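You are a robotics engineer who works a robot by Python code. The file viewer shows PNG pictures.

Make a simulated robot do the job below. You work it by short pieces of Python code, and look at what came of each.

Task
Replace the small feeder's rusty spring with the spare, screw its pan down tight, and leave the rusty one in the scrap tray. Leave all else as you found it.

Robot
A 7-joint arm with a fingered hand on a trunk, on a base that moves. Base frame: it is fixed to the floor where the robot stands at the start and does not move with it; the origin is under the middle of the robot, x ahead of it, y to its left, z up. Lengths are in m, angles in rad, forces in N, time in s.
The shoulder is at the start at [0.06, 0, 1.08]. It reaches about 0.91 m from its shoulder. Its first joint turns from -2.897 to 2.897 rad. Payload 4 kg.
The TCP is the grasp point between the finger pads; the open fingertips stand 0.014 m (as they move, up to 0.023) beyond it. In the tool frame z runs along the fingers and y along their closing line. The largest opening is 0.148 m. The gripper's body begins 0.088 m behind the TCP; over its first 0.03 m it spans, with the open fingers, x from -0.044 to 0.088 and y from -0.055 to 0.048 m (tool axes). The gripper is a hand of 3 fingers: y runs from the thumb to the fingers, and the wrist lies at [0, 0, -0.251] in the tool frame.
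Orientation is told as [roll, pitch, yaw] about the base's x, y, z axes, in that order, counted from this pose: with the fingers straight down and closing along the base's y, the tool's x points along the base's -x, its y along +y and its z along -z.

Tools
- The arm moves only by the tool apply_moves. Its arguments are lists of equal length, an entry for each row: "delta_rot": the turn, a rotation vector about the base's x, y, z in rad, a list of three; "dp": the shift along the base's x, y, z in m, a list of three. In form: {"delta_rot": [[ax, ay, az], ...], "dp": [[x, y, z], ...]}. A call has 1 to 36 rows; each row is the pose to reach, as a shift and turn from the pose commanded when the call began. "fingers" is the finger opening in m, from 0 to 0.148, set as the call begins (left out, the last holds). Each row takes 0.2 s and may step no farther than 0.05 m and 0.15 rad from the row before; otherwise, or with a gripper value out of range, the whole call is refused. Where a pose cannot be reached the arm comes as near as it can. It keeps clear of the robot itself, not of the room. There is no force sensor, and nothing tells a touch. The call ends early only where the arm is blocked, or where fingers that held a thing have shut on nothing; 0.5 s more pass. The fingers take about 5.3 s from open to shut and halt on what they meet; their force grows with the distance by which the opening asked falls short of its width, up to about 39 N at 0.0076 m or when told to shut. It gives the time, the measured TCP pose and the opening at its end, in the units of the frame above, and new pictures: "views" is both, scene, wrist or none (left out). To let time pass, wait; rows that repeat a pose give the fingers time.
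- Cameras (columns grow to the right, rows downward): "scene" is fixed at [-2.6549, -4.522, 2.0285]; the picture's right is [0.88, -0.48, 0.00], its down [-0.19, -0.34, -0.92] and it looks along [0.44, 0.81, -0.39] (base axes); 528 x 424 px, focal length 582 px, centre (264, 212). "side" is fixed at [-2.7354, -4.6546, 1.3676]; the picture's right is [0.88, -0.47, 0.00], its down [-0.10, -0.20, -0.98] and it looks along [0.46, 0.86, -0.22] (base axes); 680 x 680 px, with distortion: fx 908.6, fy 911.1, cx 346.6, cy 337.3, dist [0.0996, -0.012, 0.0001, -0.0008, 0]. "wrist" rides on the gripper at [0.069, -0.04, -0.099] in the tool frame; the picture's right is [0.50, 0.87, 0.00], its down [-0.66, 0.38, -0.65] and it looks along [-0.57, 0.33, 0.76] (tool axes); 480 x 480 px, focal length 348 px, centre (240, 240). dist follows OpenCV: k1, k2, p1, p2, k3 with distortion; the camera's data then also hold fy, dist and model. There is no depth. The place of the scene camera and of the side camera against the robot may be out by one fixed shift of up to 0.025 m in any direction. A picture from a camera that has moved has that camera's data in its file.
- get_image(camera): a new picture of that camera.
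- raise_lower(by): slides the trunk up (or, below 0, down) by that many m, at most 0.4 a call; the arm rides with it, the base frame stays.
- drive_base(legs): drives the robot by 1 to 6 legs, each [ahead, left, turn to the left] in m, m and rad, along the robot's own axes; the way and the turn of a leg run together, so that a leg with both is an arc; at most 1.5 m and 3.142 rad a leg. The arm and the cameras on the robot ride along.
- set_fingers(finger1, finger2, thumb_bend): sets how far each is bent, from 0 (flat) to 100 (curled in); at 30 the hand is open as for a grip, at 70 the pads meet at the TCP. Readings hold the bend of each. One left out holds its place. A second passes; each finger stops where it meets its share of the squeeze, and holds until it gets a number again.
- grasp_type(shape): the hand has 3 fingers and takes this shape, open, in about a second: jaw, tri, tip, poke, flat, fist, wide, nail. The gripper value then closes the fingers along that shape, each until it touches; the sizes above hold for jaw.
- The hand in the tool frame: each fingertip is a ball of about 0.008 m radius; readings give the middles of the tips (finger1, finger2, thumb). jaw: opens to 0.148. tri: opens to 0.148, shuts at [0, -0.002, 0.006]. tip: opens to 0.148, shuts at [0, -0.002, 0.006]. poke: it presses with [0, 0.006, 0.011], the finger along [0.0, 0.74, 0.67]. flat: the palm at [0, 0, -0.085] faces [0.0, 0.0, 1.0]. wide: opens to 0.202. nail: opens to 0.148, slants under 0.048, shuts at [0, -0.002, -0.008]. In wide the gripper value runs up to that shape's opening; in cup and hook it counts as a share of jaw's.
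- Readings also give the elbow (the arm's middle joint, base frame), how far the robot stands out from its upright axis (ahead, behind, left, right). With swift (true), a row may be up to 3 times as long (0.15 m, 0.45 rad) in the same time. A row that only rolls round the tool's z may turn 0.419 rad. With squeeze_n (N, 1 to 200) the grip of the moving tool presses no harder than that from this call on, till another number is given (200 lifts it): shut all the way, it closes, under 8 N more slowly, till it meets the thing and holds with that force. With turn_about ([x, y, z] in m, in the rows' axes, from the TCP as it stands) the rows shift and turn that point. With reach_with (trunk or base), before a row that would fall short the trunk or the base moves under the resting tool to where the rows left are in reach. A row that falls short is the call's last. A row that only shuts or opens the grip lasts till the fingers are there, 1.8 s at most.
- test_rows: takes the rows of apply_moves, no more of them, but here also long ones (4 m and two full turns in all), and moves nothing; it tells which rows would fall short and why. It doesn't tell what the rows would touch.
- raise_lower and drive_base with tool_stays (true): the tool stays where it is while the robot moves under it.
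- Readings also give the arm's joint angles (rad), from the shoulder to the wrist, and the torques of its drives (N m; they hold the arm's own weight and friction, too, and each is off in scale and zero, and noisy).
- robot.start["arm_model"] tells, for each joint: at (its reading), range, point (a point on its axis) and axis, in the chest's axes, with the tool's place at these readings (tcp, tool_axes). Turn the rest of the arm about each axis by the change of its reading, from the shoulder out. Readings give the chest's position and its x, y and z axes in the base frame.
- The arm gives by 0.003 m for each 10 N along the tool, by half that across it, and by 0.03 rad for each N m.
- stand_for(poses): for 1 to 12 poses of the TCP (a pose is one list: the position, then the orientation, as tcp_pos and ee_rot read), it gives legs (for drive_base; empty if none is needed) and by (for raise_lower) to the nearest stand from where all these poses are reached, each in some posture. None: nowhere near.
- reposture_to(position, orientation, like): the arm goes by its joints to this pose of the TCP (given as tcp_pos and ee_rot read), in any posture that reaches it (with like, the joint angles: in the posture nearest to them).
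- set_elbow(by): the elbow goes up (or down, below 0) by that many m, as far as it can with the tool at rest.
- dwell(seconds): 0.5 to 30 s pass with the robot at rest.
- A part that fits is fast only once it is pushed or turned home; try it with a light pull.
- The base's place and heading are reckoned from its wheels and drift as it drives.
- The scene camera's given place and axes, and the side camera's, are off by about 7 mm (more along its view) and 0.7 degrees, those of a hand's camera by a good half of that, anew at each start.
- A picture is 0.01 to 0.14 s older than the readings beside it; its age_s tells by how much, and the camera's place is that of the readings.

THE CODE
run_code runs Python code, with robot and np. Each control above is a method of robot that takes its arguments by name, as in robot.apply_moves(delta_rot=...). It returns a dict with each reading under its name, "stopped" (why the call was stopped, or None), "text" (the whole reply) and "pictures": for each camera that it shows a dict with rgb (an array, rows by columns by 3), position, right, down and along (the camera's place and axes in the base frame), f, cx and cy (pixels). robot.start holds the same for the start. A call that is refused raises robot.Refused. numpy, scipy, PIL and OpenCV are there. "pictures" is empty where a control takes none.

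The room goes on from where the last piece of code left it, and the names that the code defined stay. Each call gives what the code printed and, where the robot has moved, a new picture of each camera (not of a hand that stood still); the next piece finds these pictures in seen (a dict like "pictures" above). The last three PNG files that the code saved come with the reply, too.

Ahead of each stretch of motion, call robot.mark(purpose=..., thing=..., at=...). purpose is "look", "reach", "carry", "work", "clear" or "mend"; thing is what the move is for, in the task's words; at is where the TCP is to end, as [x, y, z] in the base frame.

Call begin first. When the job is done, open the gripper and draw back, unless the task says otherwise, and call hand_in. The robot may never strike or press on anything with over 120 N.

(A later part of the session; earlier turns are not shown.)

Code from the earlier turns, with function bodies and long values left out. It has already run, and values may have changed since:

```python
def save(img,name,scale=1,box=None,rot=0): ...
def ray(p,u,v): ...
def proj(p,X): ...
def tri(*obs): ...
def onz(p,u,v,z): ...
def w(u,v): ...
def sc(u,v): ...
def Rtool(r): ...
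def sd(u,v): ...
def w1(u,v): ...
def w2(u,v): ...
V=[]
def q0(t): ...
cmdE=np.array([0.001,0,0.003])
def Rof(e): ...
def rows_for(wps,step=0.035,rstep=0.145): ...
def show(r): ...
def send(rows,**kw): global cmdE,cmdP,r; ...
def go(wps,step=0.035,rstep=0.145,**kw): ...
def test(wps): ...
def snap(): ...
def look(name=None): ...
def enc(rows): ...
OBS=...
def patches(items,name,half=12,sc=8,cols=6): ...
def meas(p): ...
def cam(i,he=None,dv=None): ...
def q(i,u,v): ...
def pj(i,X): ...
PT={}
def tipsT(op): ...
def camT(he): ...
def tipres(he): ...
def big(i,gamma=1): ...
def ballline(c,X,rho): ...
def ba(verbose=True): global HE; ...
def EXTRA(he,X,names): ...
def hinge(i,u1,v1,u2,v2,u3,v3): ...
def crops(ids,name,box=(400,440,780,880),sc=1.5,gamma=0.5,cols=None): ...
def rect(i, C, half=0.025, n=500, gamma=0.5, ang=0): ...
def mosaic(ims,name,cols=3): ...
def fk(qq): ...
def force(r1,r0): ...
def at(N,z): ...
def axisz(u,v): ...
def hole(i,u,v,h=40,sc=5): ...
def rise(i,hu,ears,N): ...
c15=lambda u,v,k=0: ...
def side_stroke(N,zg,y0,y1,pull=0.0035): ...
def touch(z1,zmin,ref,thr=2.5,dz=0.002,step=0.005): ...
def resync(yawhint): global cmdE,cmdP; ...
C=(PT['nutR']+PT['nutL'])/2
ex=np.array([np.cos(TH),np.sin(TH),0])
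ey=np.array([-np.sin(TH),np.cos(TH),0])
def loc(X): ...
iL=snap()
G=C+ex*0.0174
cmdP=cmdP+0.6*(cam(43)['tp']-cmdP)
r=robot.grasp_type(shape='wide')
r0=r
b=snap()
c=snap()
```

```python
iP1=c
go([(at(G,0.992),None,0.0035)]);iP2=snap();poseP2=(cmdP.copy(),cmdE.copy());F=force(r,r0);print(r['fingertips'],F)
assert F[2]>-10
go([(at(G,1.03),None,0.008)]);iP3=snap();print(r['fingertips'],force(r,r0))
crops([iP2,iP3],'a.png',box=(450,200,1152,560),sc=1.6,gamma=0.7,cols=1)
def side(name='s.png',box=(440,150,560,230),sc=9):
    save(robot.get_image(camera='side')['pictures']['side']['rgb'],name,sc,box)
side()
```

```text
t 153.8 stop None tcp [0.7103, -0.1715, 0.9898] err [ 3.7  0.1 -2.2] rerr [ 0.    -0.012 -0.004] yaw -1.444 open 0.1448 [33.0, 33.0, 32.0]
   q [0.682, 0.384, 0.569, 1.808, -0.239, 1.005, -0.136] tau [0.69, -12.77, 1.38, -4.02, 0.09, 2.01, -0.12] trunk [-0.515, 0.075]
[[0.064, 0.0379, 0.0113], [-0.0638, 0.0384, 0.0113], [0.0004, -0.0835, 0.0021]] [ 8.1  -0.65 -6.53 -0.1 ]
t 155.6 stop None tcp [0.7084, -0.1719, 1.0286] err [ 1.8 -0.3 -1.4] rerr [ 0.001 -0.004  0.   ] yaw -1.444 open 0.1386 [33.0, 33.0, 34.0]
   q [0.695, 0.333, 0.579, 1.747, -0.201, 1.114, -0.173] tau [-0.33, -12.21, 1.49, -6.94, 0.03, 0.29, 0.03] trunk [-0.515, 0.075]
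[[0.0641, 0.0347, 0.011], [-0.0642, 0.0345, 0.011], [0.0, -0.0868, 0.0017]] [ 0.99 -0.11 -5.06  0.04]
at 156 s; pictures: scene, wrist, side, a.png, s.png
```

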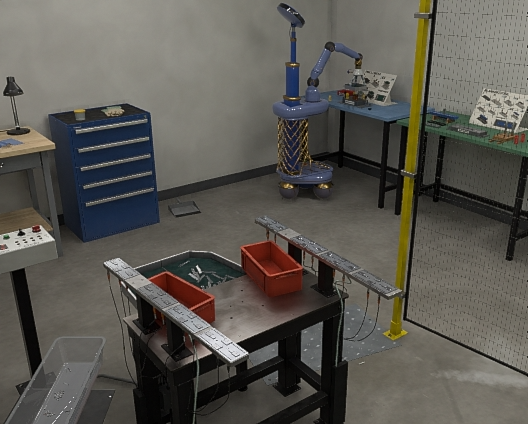

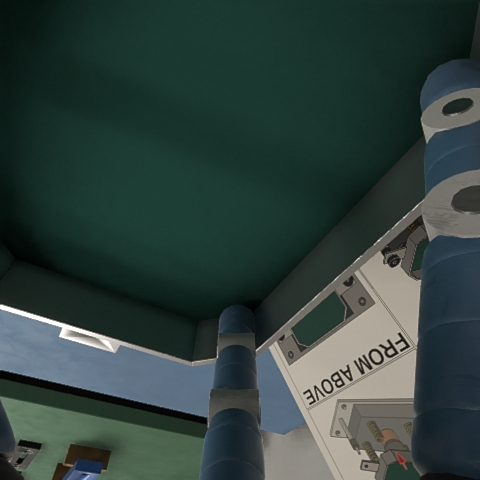

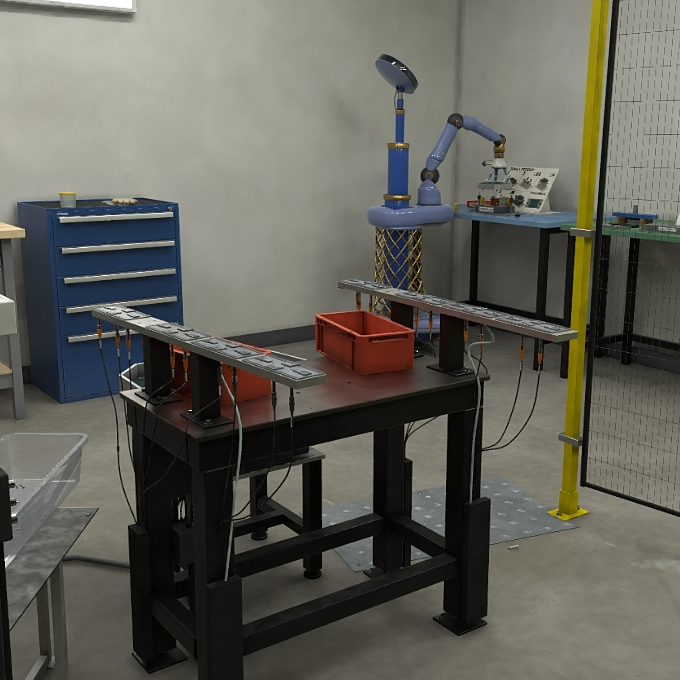

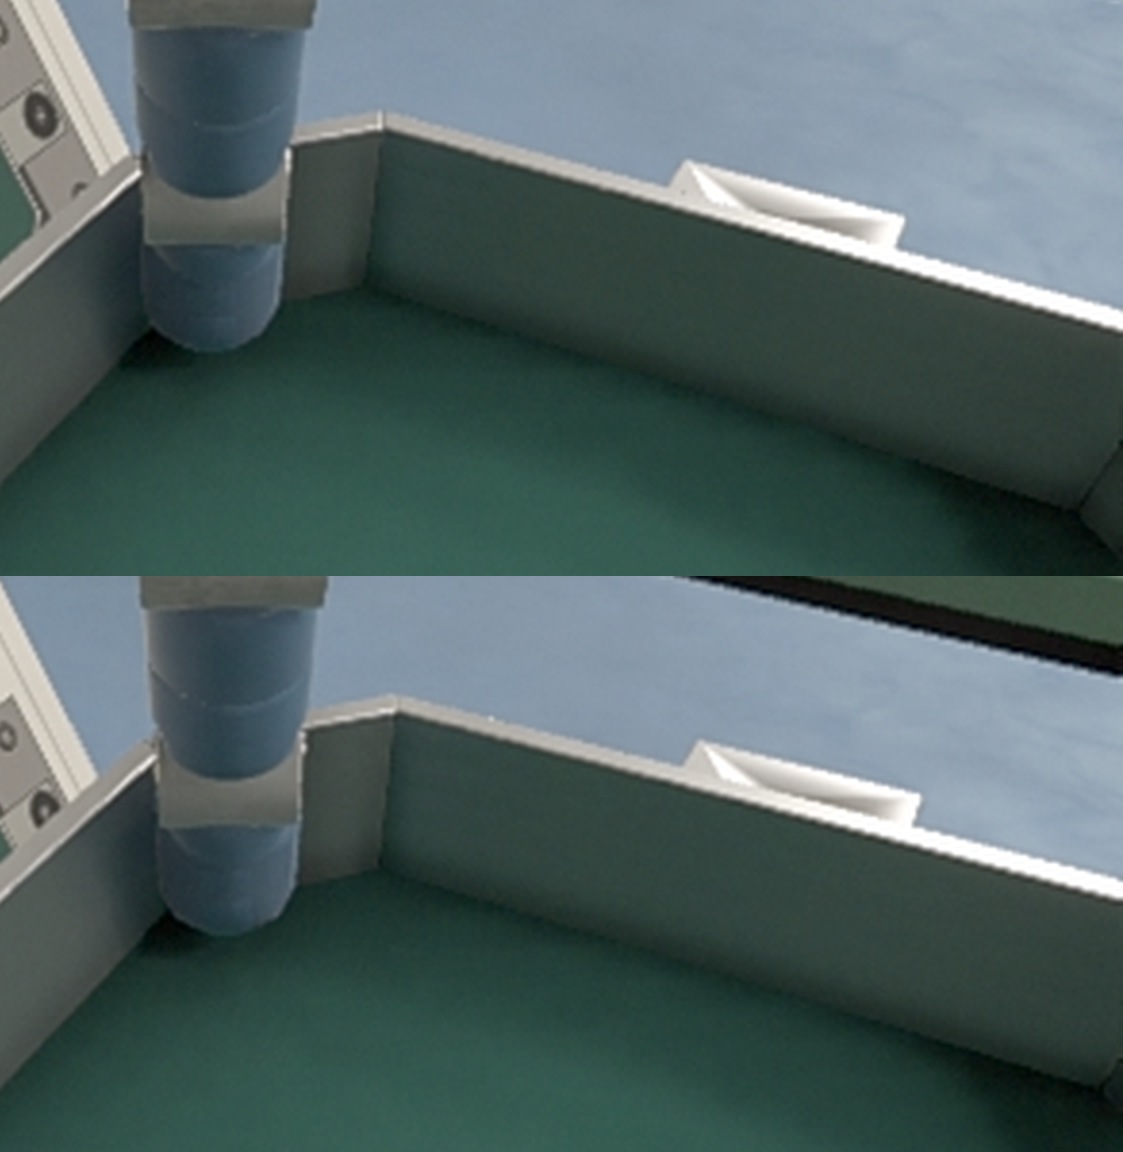

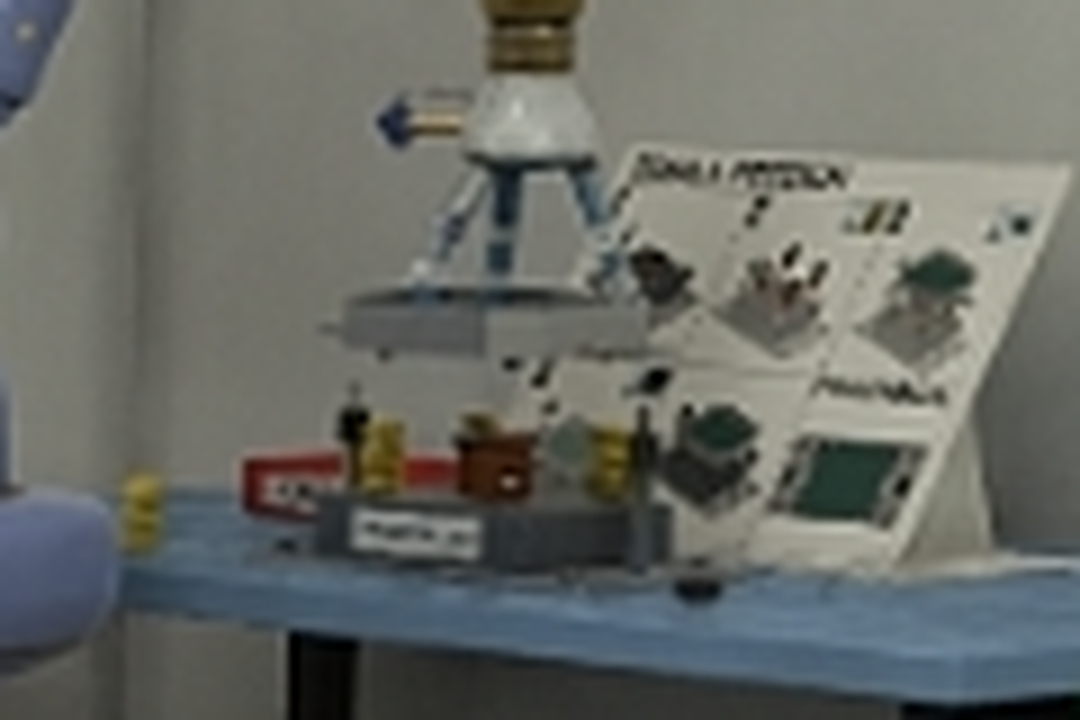

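```python
GT=np.array([0.650,0.255])
test([([0.68,0.10,1.03],None),([*GT,0.99],None),([*GT,0.88],None)])
go([([0.70,-0.15,1.035],None),([0.668,0.14,1.03],None),([0.654,0.23,1.005],None),([*GT,0.96],None),([*GT,0.90],None,0.02)],step=0.028);r0=r;print(r['fingertips']);look('a.png')
side(box=(400,150,540,240),sc=8)
```

```text
every row is in reach
fingertips at the last pose, as now bent (base frame): [[0.68, 0.323, 0.869], [0.696, 0.195, 0.869], [0.566, 0.245, 0.879]]
t 163.2 stop None tcp [0.6498, 0.2568, 0.8974] err [-0.2  1.8 -2.6] rerr [-0.001 -0.004  0.   ] yaw -1.444 open 0.1522 [33.0, 33.0, 19.0]
   q [-0.272, 0.724, 0.649, 1.653, -0.524, 0.941, 0.995] tau [0.37, -16.98, 3.98, -5.25, 0.25, 0.1, -0.02] trunk [-0.515, 0.075]
[[0.064, 0.0369, 0.0105], [-0.0645, 0.0363, 0.0108], [-0.0001, -0.0858, 0.0022]]
view 52
at 164 s; pictures: scene, wrist, side, a.png, s.png
```

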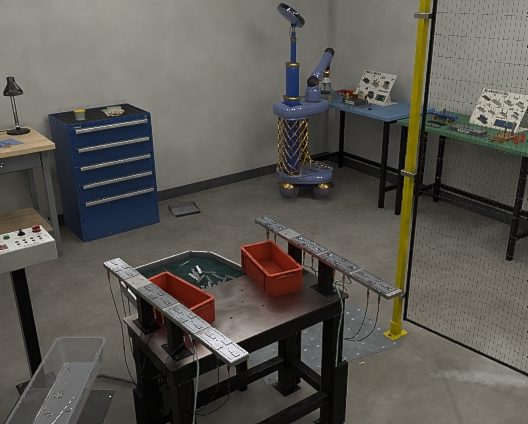

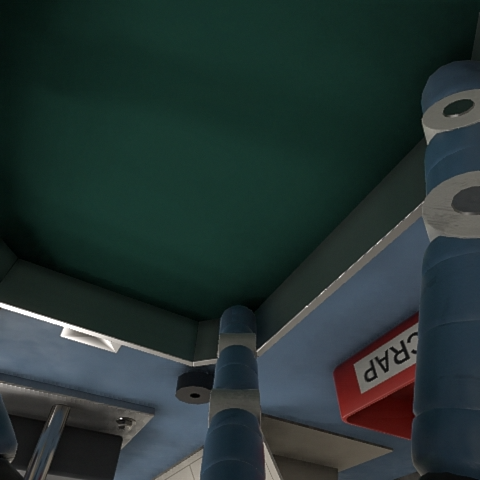

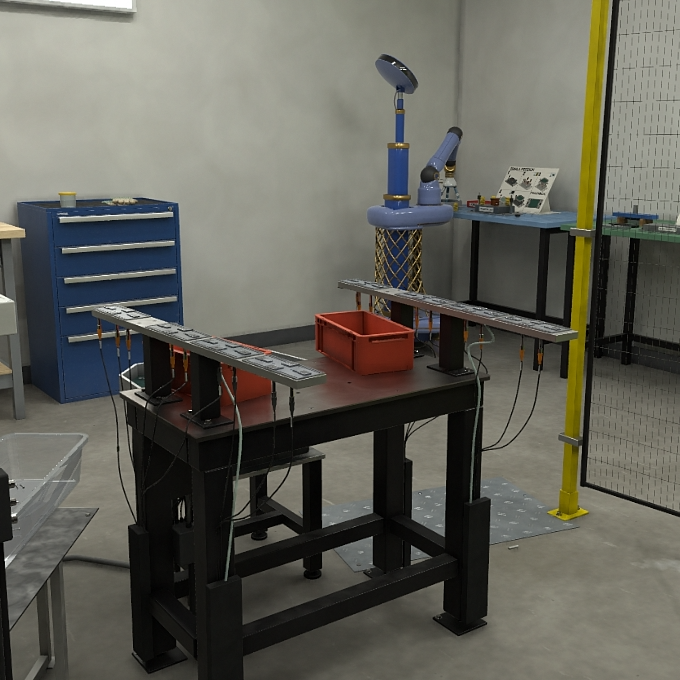

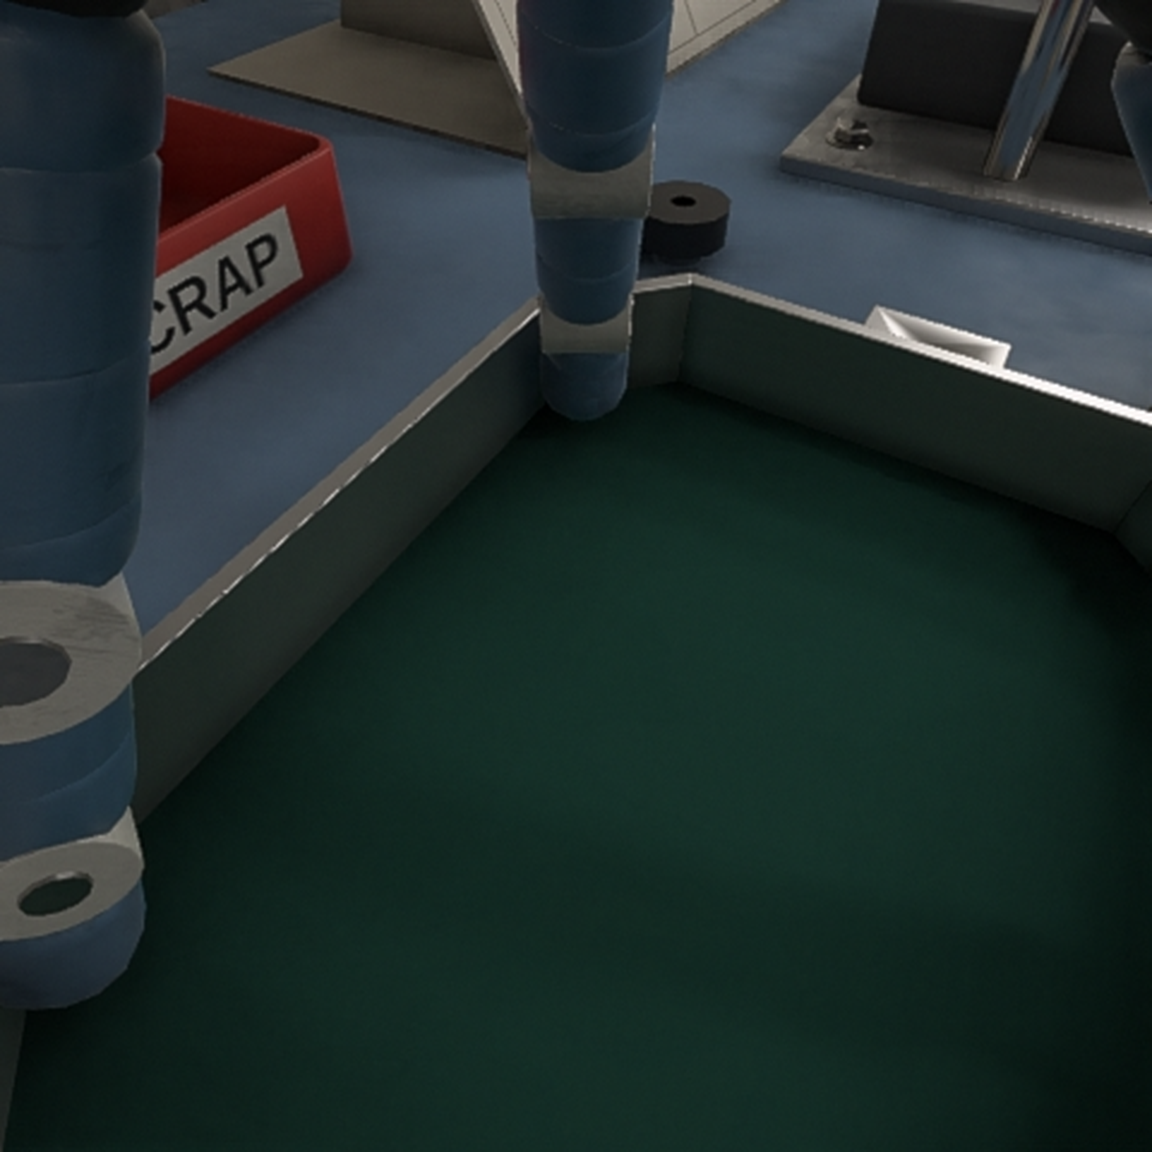

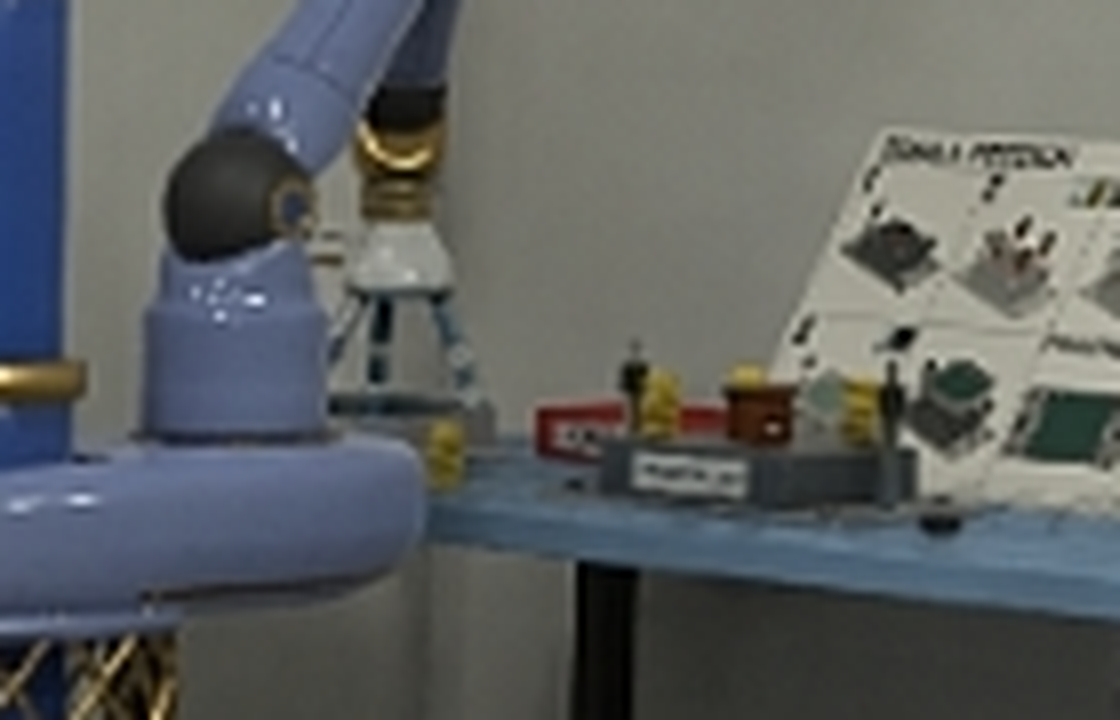

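```python
ok=touch(0.884,0.868,r0,thr=4,dz=0.003);print(ok);iP4=snap();poseP4=(cmdP.copy(),cmdE.copy())
crops([52,iP4],'a.png',box=(450,200,1152,560),sc=1.6,gamma=0.7,cols=1)
```

```text
t 167.3 stop None tcp [0.6523, 0.2559, 0.8888] err [2.3 0.9 4.8] rerr [-0.007  0.021  0.001] yaw -1.444 open 0.1522 [33.0, 33.0, 19.0]
   q [-0.276, 0.761, 0.644, 1.621, -0.517, 0.962, 0.977] tau [-0.98, -9.3, 2.16, -0.88, 0.24, -0.08, 0.01] trunk [-0.515, 0.075]
F [ 5.900e-01 -8.700e-01  1.711e+01  1.000e-02]
True
at 168 s; pictures: scene, wrist, side, a.png
```

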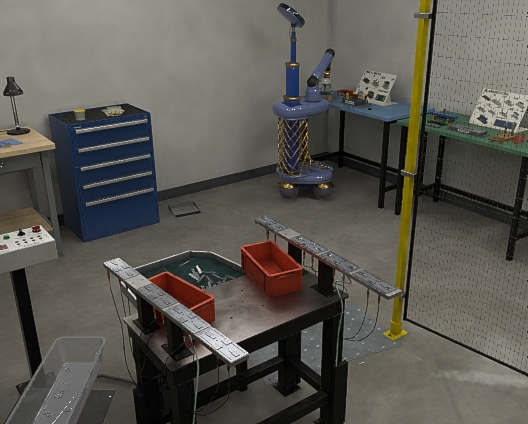

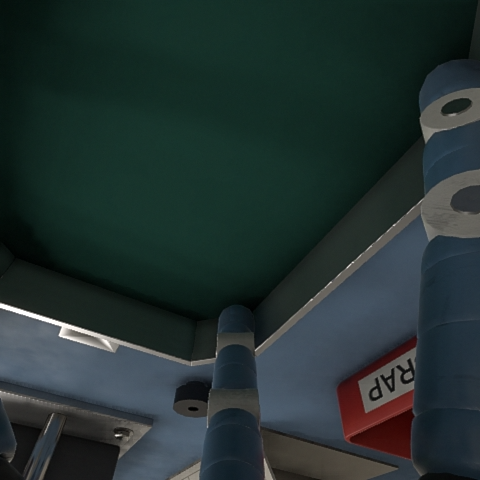

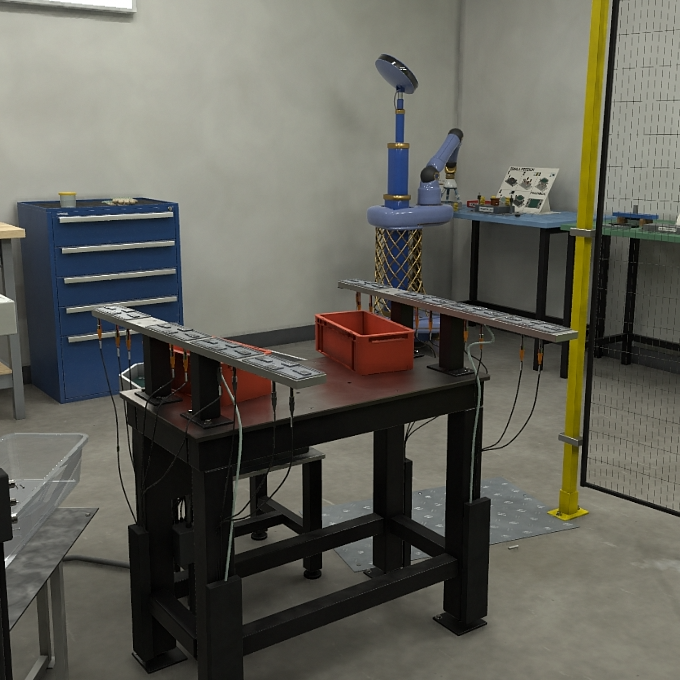

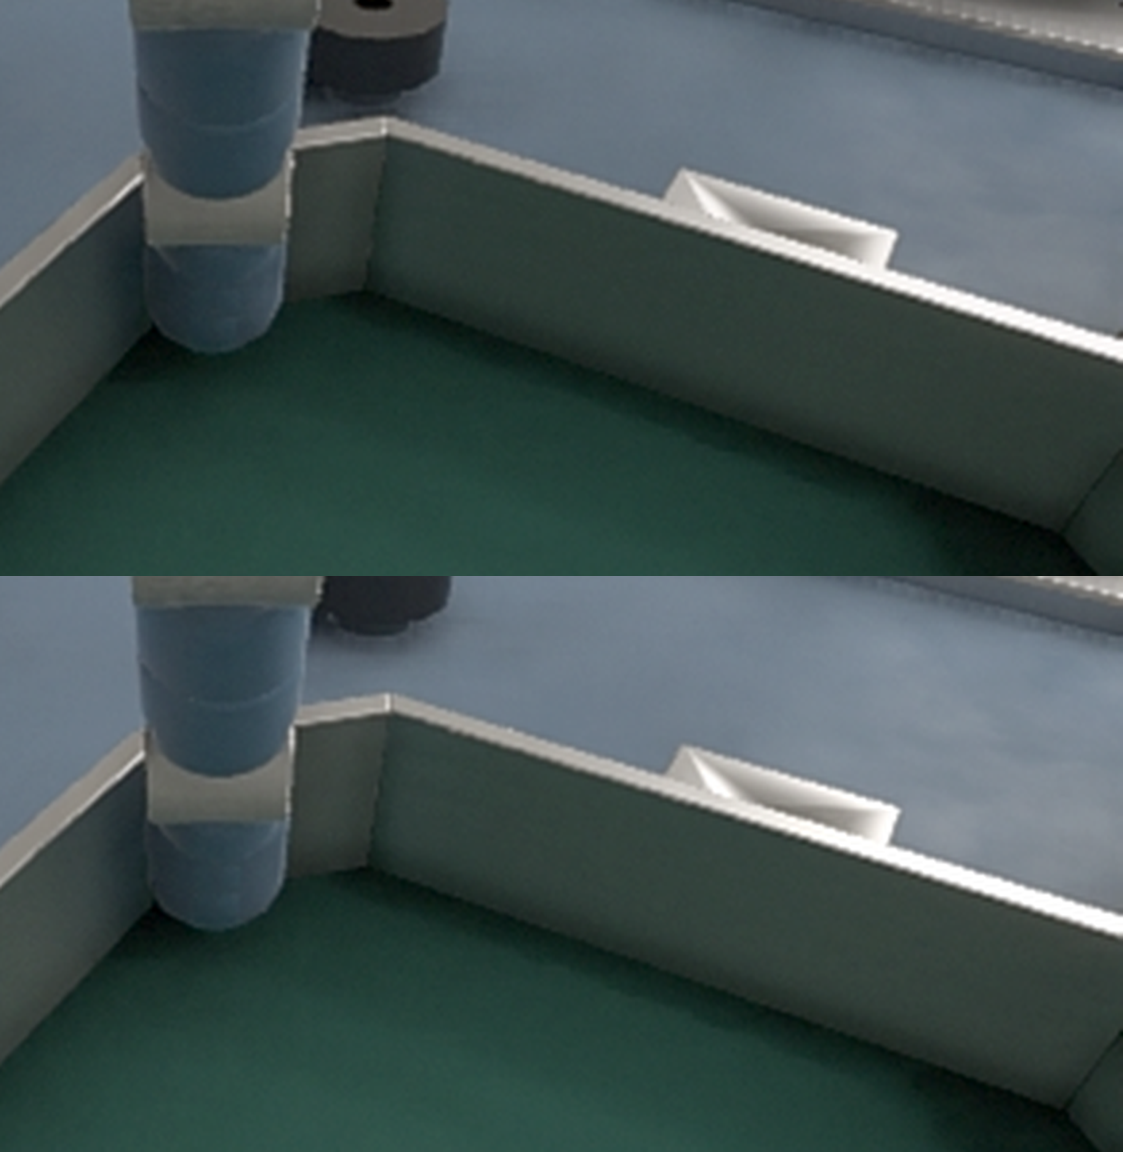

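```python
S1=tri(q(0,698,458),q(5,503,628))[0];print(loc(S1))
S1=C+ex*-0.038+ey*-0.055
robot.mark(purpose='clear',thing="small feeder's pan",at=[*GT,0.94])
go([([*GT,0.889],None),(None,None),(None,None),(None,None),(None,None)],fingers=0.115);print(r['fingertips'])
assert r['opening']<0.135
go([([*GT,0.945],None,0.02)]);iP5=look('a.png')
robot.mark(purpose='reach',thing="rusty spring",at=at(S1,0.948))
go([([0.65,0.2,1.02],None),([0.655,-0.10,1.04],-1.35)],step=0.045,fingers=0.05);look('b.png')
go([(at(S1,1.0),-0.7)]);look('c.png')
```

```text
[-43.9 -61.  904.9]
t 169.2 stop None tcp [0.652, 0.2557, 0.8891] err [2.  0.7 0.1] rerr [-0.001 -0.002  0.001] yaw -1.444 open 0.108 [40.0, 40.0, 41.0]
   q [-0.278, 0.742, 0.637, 1.649, -0.529, 0.929, 0.993] tau [-0.03, -14.61, 2.92, -4.17, 0.08, -0.04, 0.02] trunk [-0.515, 0.075]
[[0.0544, 0.0315, 0.0061], [-0.0552, 0.0322, 0.0059], [0.0001, -0.065, 0.0059]]
t 170.5 stop None tcp [0.6502, 0.2557, 0.9454] err [0.2 0.7 0.4] rerr [ 0.001 -0.002  0.001] yaw -1.444 open 0.1127 [39.0, 39.0, 40.0]
   q [-0.25, 0.651, 0.679, 1.611, -0.457, 1.042, 0.942] tau [0.02, -13.73, 2.77, -4.61, 0.1, 0.06, 0.01] trunk [-0.515, 0.075]
view 54
t 173.0 stop None tcp [0.6558, -0.0981, 1.0409] err [0.8 1.9 0.9] rerr [0.    0.    0.005] yaw -1.350 open 0.0497 [57.0, 57.0, 56.0]
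   q [0.634, 0.131, 0.614, 1.95, -0.084, 1.087, -0.202] tau [-0.3, -7.62, 0.2, -5.39, 0.05, 0.08, 0.02] trunk [-0.515, 0.075]
view 55
t 174.5 stop None tcp [0.6589, -0.2343, 1.0033] err [ 0.3 -1.2  3.3] rerr [ 0.002 -0.003  0.003] yaw -0.700 open 0.0497 [57.0, 57.0, 56.0]
   q [0.918, 0.293, 0.607, 1.892, -0.192, 1.012, -1.098] tau [-0.39, -9.63, 0.76, -4.93, -0.03, -0.04, 0.04] trunk [-0.515, 0.075]
view 56
at 174 s; pictures: scene, wrist, side, a.png, b.png, c.png
```

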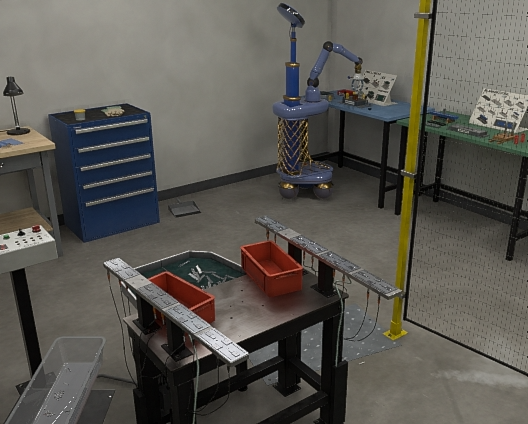

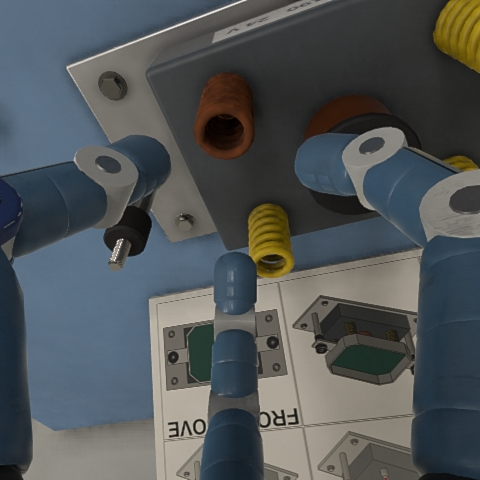

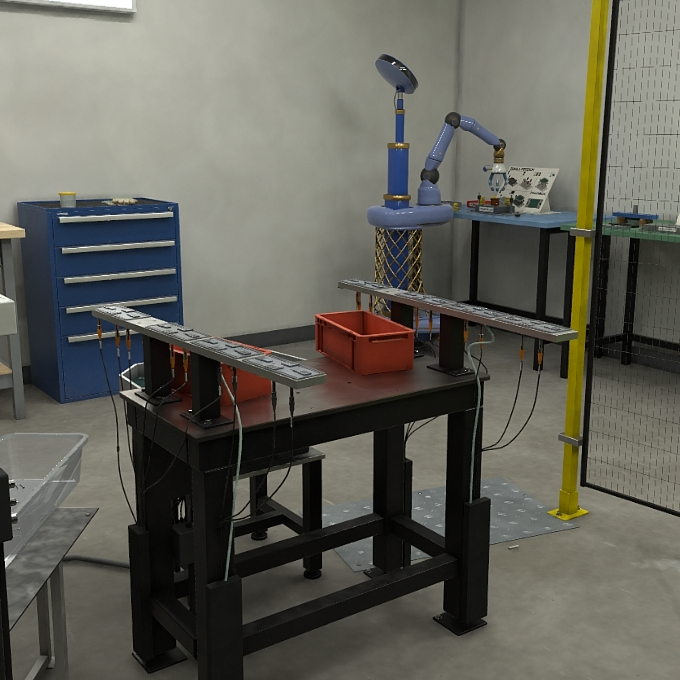

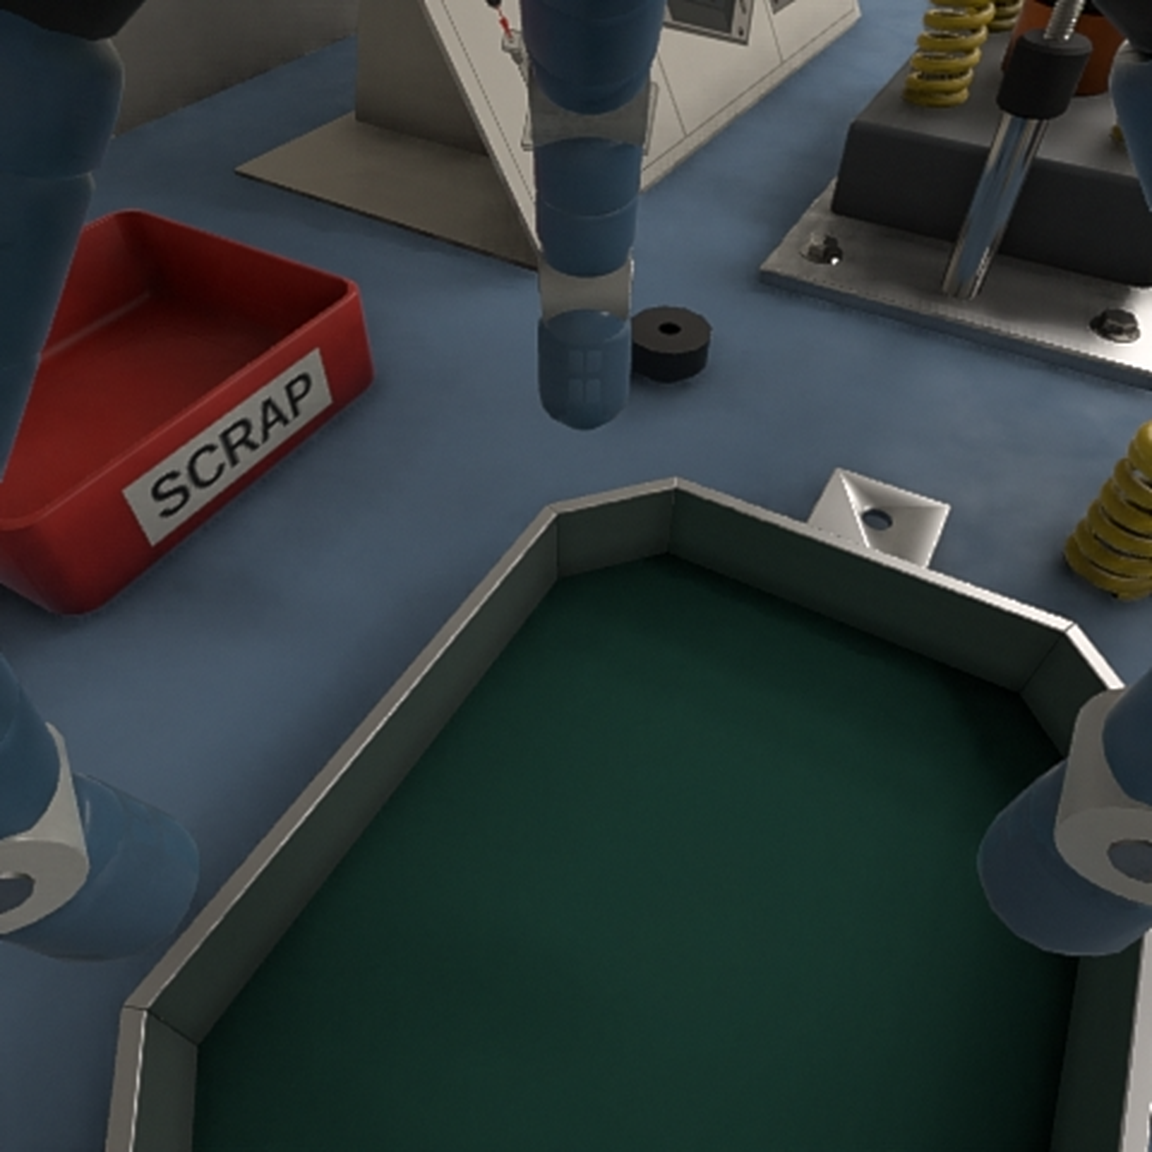

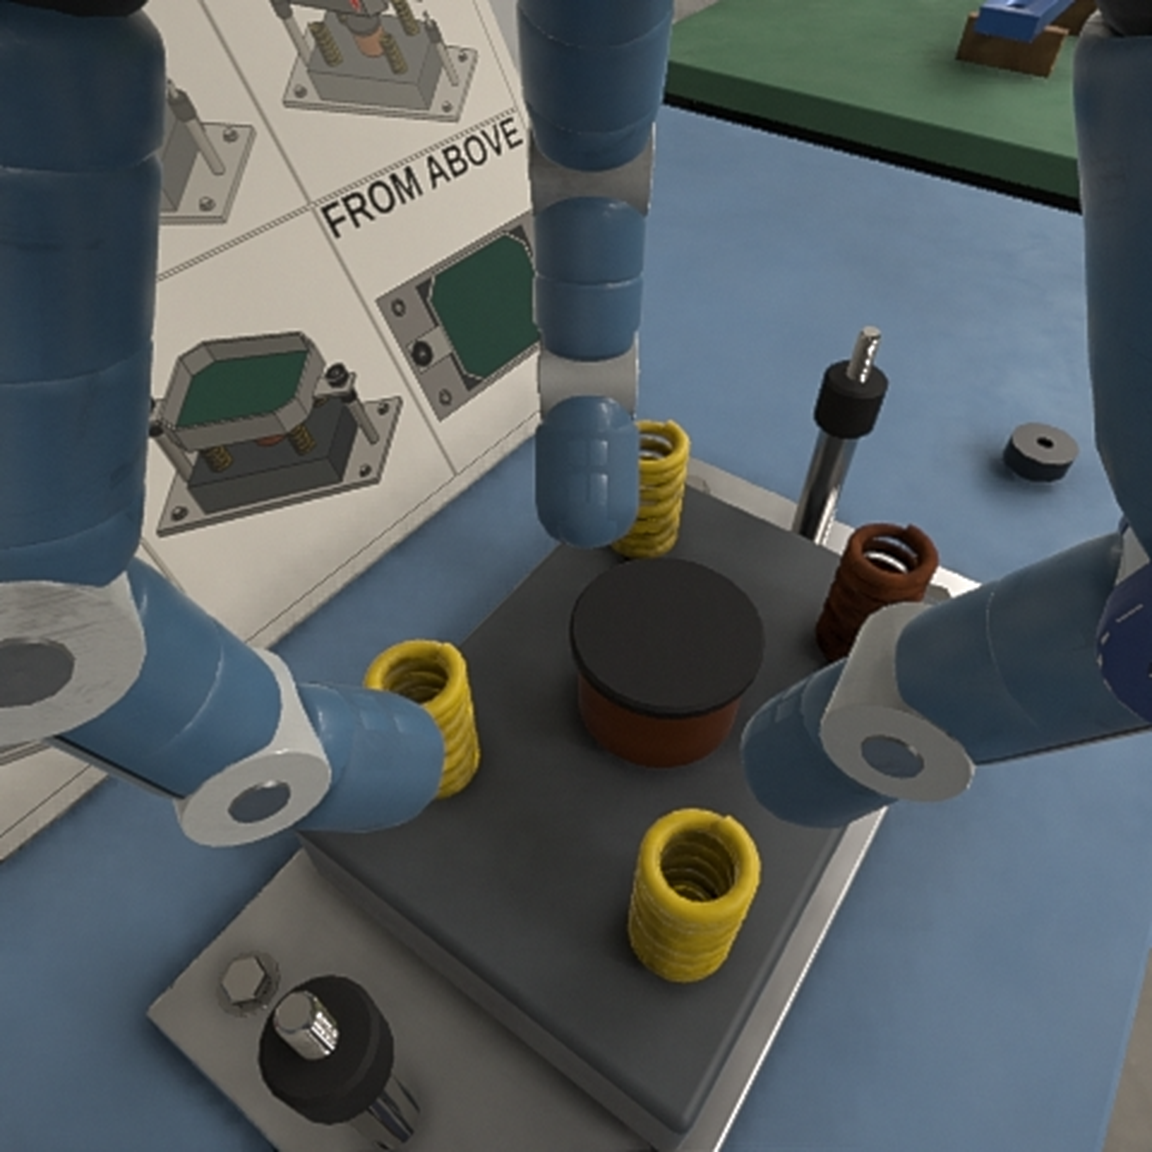

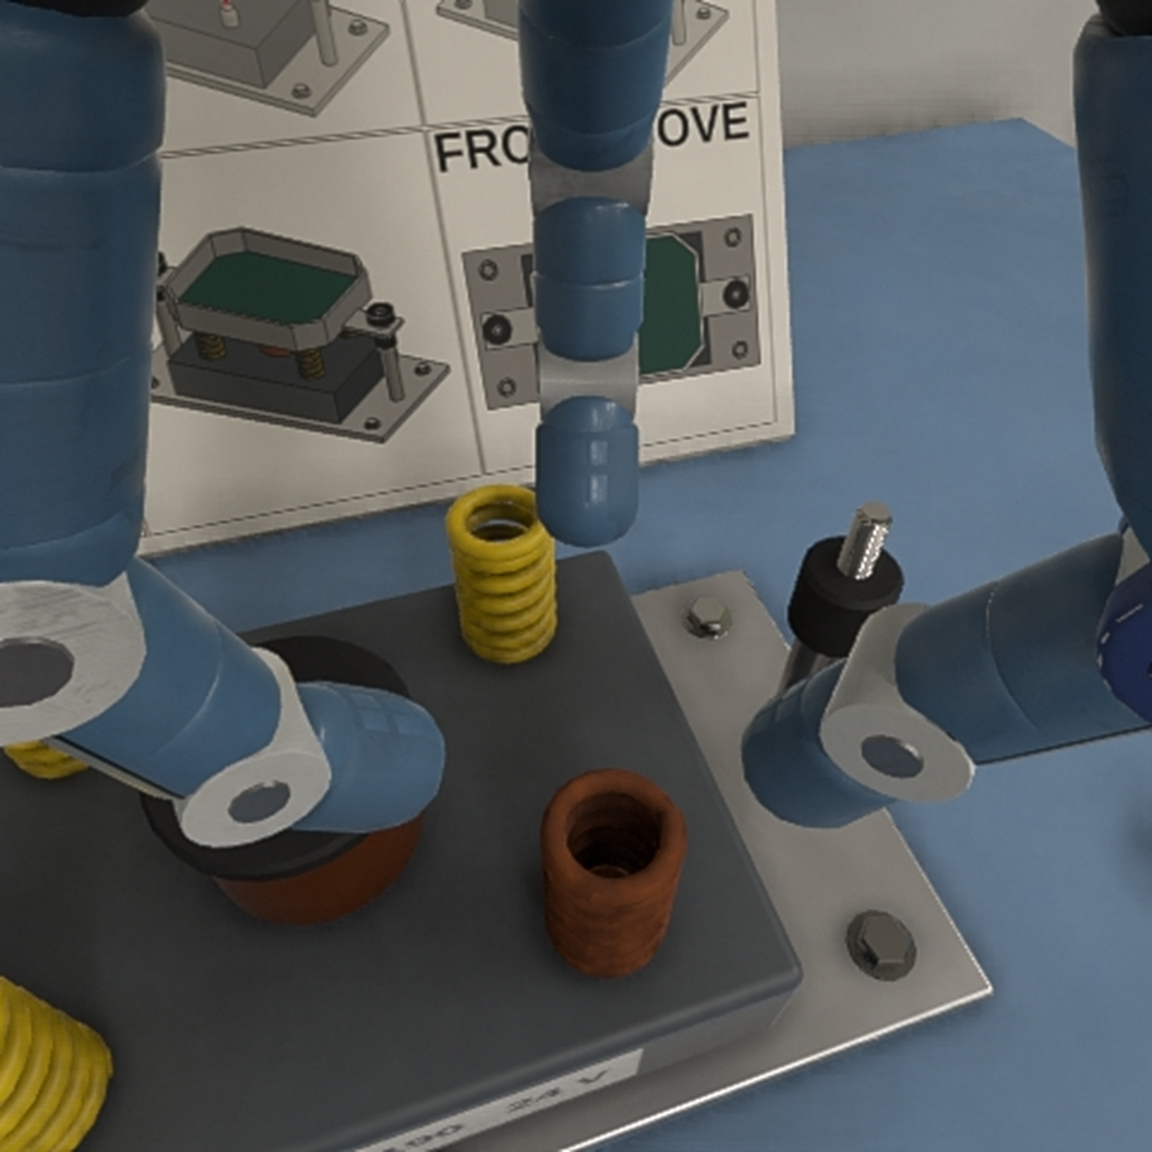

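```python
OBS[40]={'studL':(576.5,812),'eFL':(481,913)}
OBS[54]={'plBL':(759,269),'bBL':(823,243),'bFL':(1121,315),'nutLT':(671,329),'card':(861,14)}
OBS[iL]={'nutLT':c15(285,465)}
OBS[55]={'studL':(294,1011),'studR':(871,332),'plBL':(146,1014),'bBL':(242,978),'nutRT':(1045,442),'rust':(895,555),'sBR':(655,445)}
OBS[56]={'studR':(874,513),'plFR':(993,990),'plBR':(744,570),'bFR':(885,939),'bBR':(709,610),'card':(794,435),'rust':(614,835),'sBR':(500,522)}
patches([(i,k,*uv) for i in (40,54,55,56) for k,uv in OBS[i].items()],'c.png',half=16,sc=6)
ba()
for k in ('rust','sBR','studL','studR'):print(k,loc(PT[k]))
mosaic([rect(i,PT['rust'],gamma=0.6) for i in (55,56)],'a.png')
```

```text
cost 47.05149811043832 399 HE [-4.   6.2  2.9  4.8 -8.9  5.5 -1.9] sd [0.4 0.3 0.8 1.1 1.2 1.3 2.1]
bBL [ 0.7319 -0.0306  0.8632] [0.5 0.6 1.3] [1, 1, 1]
bBR [ 0.7662 -0.3015  0.8648] [0.4 0.4 1.4] [2, 2, 1, 1, 0, 1]
bFL [ 0.6127 -0.0456  0.8649] [0.6 0.8 1.3] [1, 1]
bFR [ 0.6468 -0.3164  0.8644] [0.4 0.4 1.2] [0, 1, 1, 0, 1, 1]
card [ 0.8655 -0.3718  0.8559] [0.9 0.7 1.4] [2, 0, 1, 0, 1, 1, 1]
eBL [ 0.6873 -0.0209  0.9552] [0.5 0.4 1.4] [0, 0]
eBR [ 0.726  -0.322   0.9555] [0.3 0.3 0.9] [4, 1, 0, 0, 0, 1, 1, 1]
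eFL [ 0.6525 -0.0253  0.9548] [0.4 0.4 1.4] [0, 0]
eFR [ 0.6909 -0.3266  0.9555] [0.3 0.3 0.9] [2, 1, 1, 0, 1, 1, 1]
nutL [ 0.672  -0.0387  0.9741] [0.4 0.4 0.9] [0, 2, 1, 0, 0]
nutLT [0.7445 0.0739 0.8676] [0.6 0.6 1.2] [0, 0]
nutR [ 0.7064 -0.3089  0.9739] [0.3 0.3 0.8] [0, 0, 0, 1, 0, 0, 0]
nutRT [ 0.6526 -0.4389  0.8704] [0.5 0.9 1.3] [0, 0, 1]
p1 [ 0.6281 -0.0873  0.9827] [0.5 0.5 0.9] [2, 2, 1, 4, 3, 1]
p2 [ 0.6077 -0.1165  0.9828] [0.4 0.5 0.9] [3, 2, 1, 2, 0, 2]
p3 [ 0.6247 -0.2502  0.9829] [0.4 0.4 0.9] [2, 2, 1, 2, 2, 1]
p4 [ 0.6517 -0.2732  0.9827] [0.3 0.3 0.8] [2, 1, 1, 2, 1, 1, 1, 3, 2]
p5 [ 0.7504 -0.2602  0.9827] [0.4 0.4 0.9] [3, 1, 2, 0, 3, 1]
p6 [ 0.7704 -0.2315  0.9829] [0.4 0.5 0.9] [2, 2, 1, 1, 1, 2]
p7 [ 0.753  -0.0984  0.9833] [0.6 1.7 1.1] [2, 1, 1]
p8 [ 0.7266 -0.0746  0.9825] [0.5 0.5 0.9] [1, 4, 2, 1]
plBL [ 0.7478 -0.0045  0.8565] [0.7 0.7 1.3] [1, 0]
plBR [ 0.7882 -0.3215  0.8577] [0.5 0.4 1.2] [2, 2, 1, 1, 1, 3]
plFL [ 0.5904 -0.0258  0.8574] [0.7 0.6 1.1] [2, 0, 0]
plFR [ 0.631  -0.3419  0.8575] [0.4 0.4 1.1] [3, 1, 0, 2, 2, 1, 1, 1]
rust [ 0.6524 -0.2387  0.948 ] [0.6 0.6 1.3] [1, 1]
sBR [ 0.7383 -0.2272  0.9492] [0.9 0.6 1.3] [0, 0]
studL [ 0.6729 -0.0383  0.967 ] [2.4 0.6 5.9] [0, 0]
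studR [ 0.7066 -0.3085  0.9696] [0.3 0.3 0.8] [1, 0, 0, 0, 1]
0 [ 6.2 -2.3  0.1  0.4 -0.6 -1.9]
1 [-0.2  0.   0.1 -0.2 -0.1  0.5]
2 [-0.5  0.2  0.1 -1.1  0.4  0.2]
3 [ 0.1 -0.1 -0.2  0.   0.1 -0. ]
4 [-0.6  0.5  0.   0.2  0.1 -0. ]
5 [ 0.5 -0.4 -0.2  0.   0.1 -0.4]
6 [-0.2 -0.   0.1  0.1  0.2 -0.1]
23 [ 0.2  0.2  0.3 -0.2  0.1  0.1]
26 [ 0.2 -0.   0.1 -0.  -0.  -0. ]
27 [ 0.1  0.1 -0.   0.2  0.2  0.1]
28 [-0.5 -0.  -0.1  0.1 -0.1  0.1]
40 [ 0. -0.  0. -0. -0. -0.]
42 [-0.2 -0.  -0.1 -0.   0.  -0. ]
43 [ 0.2  0.7 -0.3  0.5 -0.2  0.1]
54 [ 0.2  0.   0.   0.2 -0.   0.1]
55 [-0.2 -0.2 -0.1  0.   0.1 -0.5]
56 [-0.1 -0.4  0.3 -0.1 -0.2 -0. ]
rust [-44.8 -59.8 948. ]
sBR [ 41.9 -59.2 949.2]
studL [8.000e-01 1.365e+02 9.670e+02]
studR [ 1.000e-01 -1.358e+02  9.696e+02]
at 174 s; pictures: c.png, a.png
```

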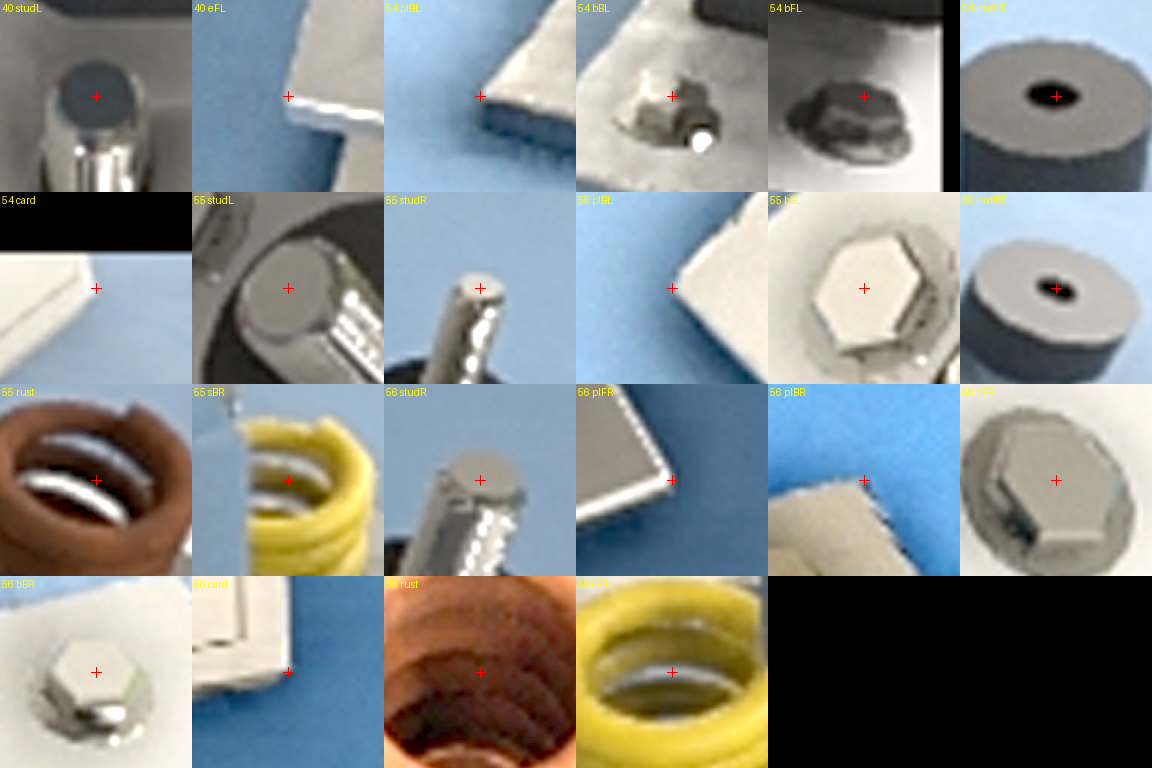

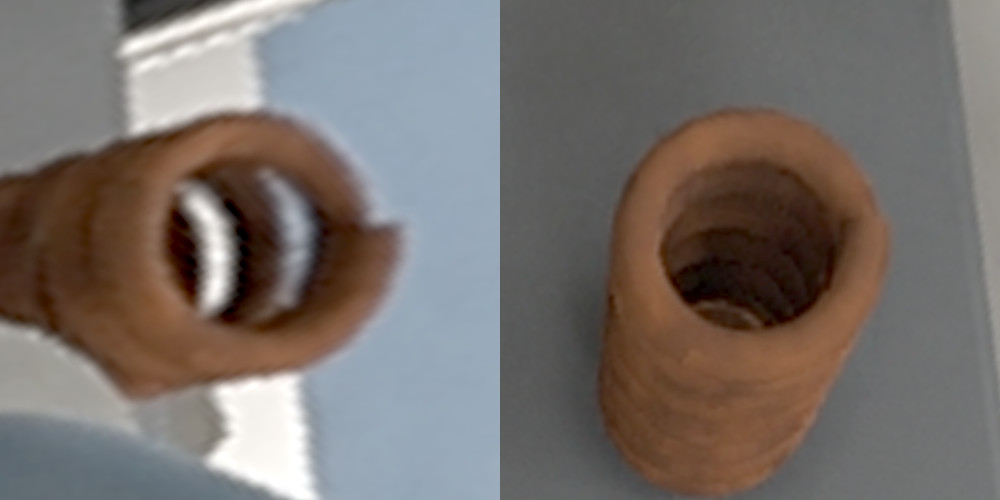

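```python
for i in (54,55,56):print(np.round((cam(i)['tp']-V[i]['cmd'][0])*1e3,1),np.round((fk(V[i]['r']['joint angles'])[0]-V[i]['cmd'][0])*1e3+[220.6,-74,1079],1))
cmdP=cmdP+[0.0003,0,0.0008]
S1=C+ex*-0.044+ey*-0.0596
go([(at(S1,0.975),None),(at(S1,0.945),None,0.012)],fingers=0.042);r0=r;a=snap()
go([(None,None)],fingers=0.0,squeeze_n=15);iS0=snap();print(r['fingertips'],force(r,r0))
TR=np.array([0.862,0.21])
robot.mark(purpose='carry',thing="rusty spring",at=[*TR,0.897])
go([(at(S1,0.953),None,0.004)]);F=force(r,r0);print(F)
assert F[2]>-12
go([(at(S1,1.0),None,0.012)]);iS1=look('b.png')
crops([a,iS0,iS1],'a.png',box=(400,440,780,1000))
```

```text
[0.2 0.9 0.1] [ 2.8  0.3 -0.3]
[0.3 1.8 0.4] [ 0.   1.3 -0.3]
[ 0.7 -1.2  3.2] [ 0.4 -0.8  2. ]
t 175.6 stop None tcp [0.6533, -0.2379, 0.945] err [0.1 0.6 0. ] rerr [ 0.002 -0.004  0.003] yaw -0.700 open 0.0418 [59.0, 58.0, 58.0]
   q [0.887, 0.375, 0.562, 1.986, -0.26, 0.848, -1.049] tau [-0.02, -10.69, 1.2, -4.27, 0.05, -0.06, 0.05] trunk [-0.515, 0.075]
t 177.3 stop None tcp [0.6533, -0.2379, 0.9453] err [0.1 0.6 0.3] rerr [-0.002 -0.004  0.001] yaw -0.700 open 0.0234 [65.0, 64.0, 63.0]
   q [0.887, 0.374, 0.562, 1.986, -0.26, 0.848, -1.049] tau [0.1, -10.45, 1.31, -4.62, 0.07, 0.0, 0.02] trunk [-0.515, 0.075]
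[[0.0143, 0.0095, 0.0048], [-0.016, 0.0099, 0.0065], [-0.0001, -0.0188, 0.0049]] [ 0.1  -0.11 -0.32 -0.03]
t 178.0 stop None tcp [0.6535, -0.2386, 0.9528] err [ 0.3 -0.1 -0.2] rerr [-0.002 -0.004  0.001] yaw -0.700 open 0.0233 [65.0, 64.0, 63.0]
   q [0.892, 0.36, 0.567, 1.977, -0.25, 0.867, -1.058] tau [0.08, -9.88, 1.27, -4.84, 0.08, 0.08, -0.01] trunk [-0.515, 0.075]
[ 0.25 -0.2   0.1  -0.05]
t 179.3 stop None tcp [0.6535, -0.2382, 0.9999] err [ 0.3  0.3 -0.1] rerr [-0.001 -0.006  0.001] yaw -0.700 open 0.0233 [65.0, 64.0, 63.0]
   q [0.92, 0.279, 0.588, 1.913, -0.182, 0.997, -1.117] tau [-0.44, -9.48, 1.07, -4.91, 0.01, 0.08, 0.06] trunk [-0.515, 0.075]
view 59
at 179 s; pictures: scene, wrist, side, b.png, a.png
```

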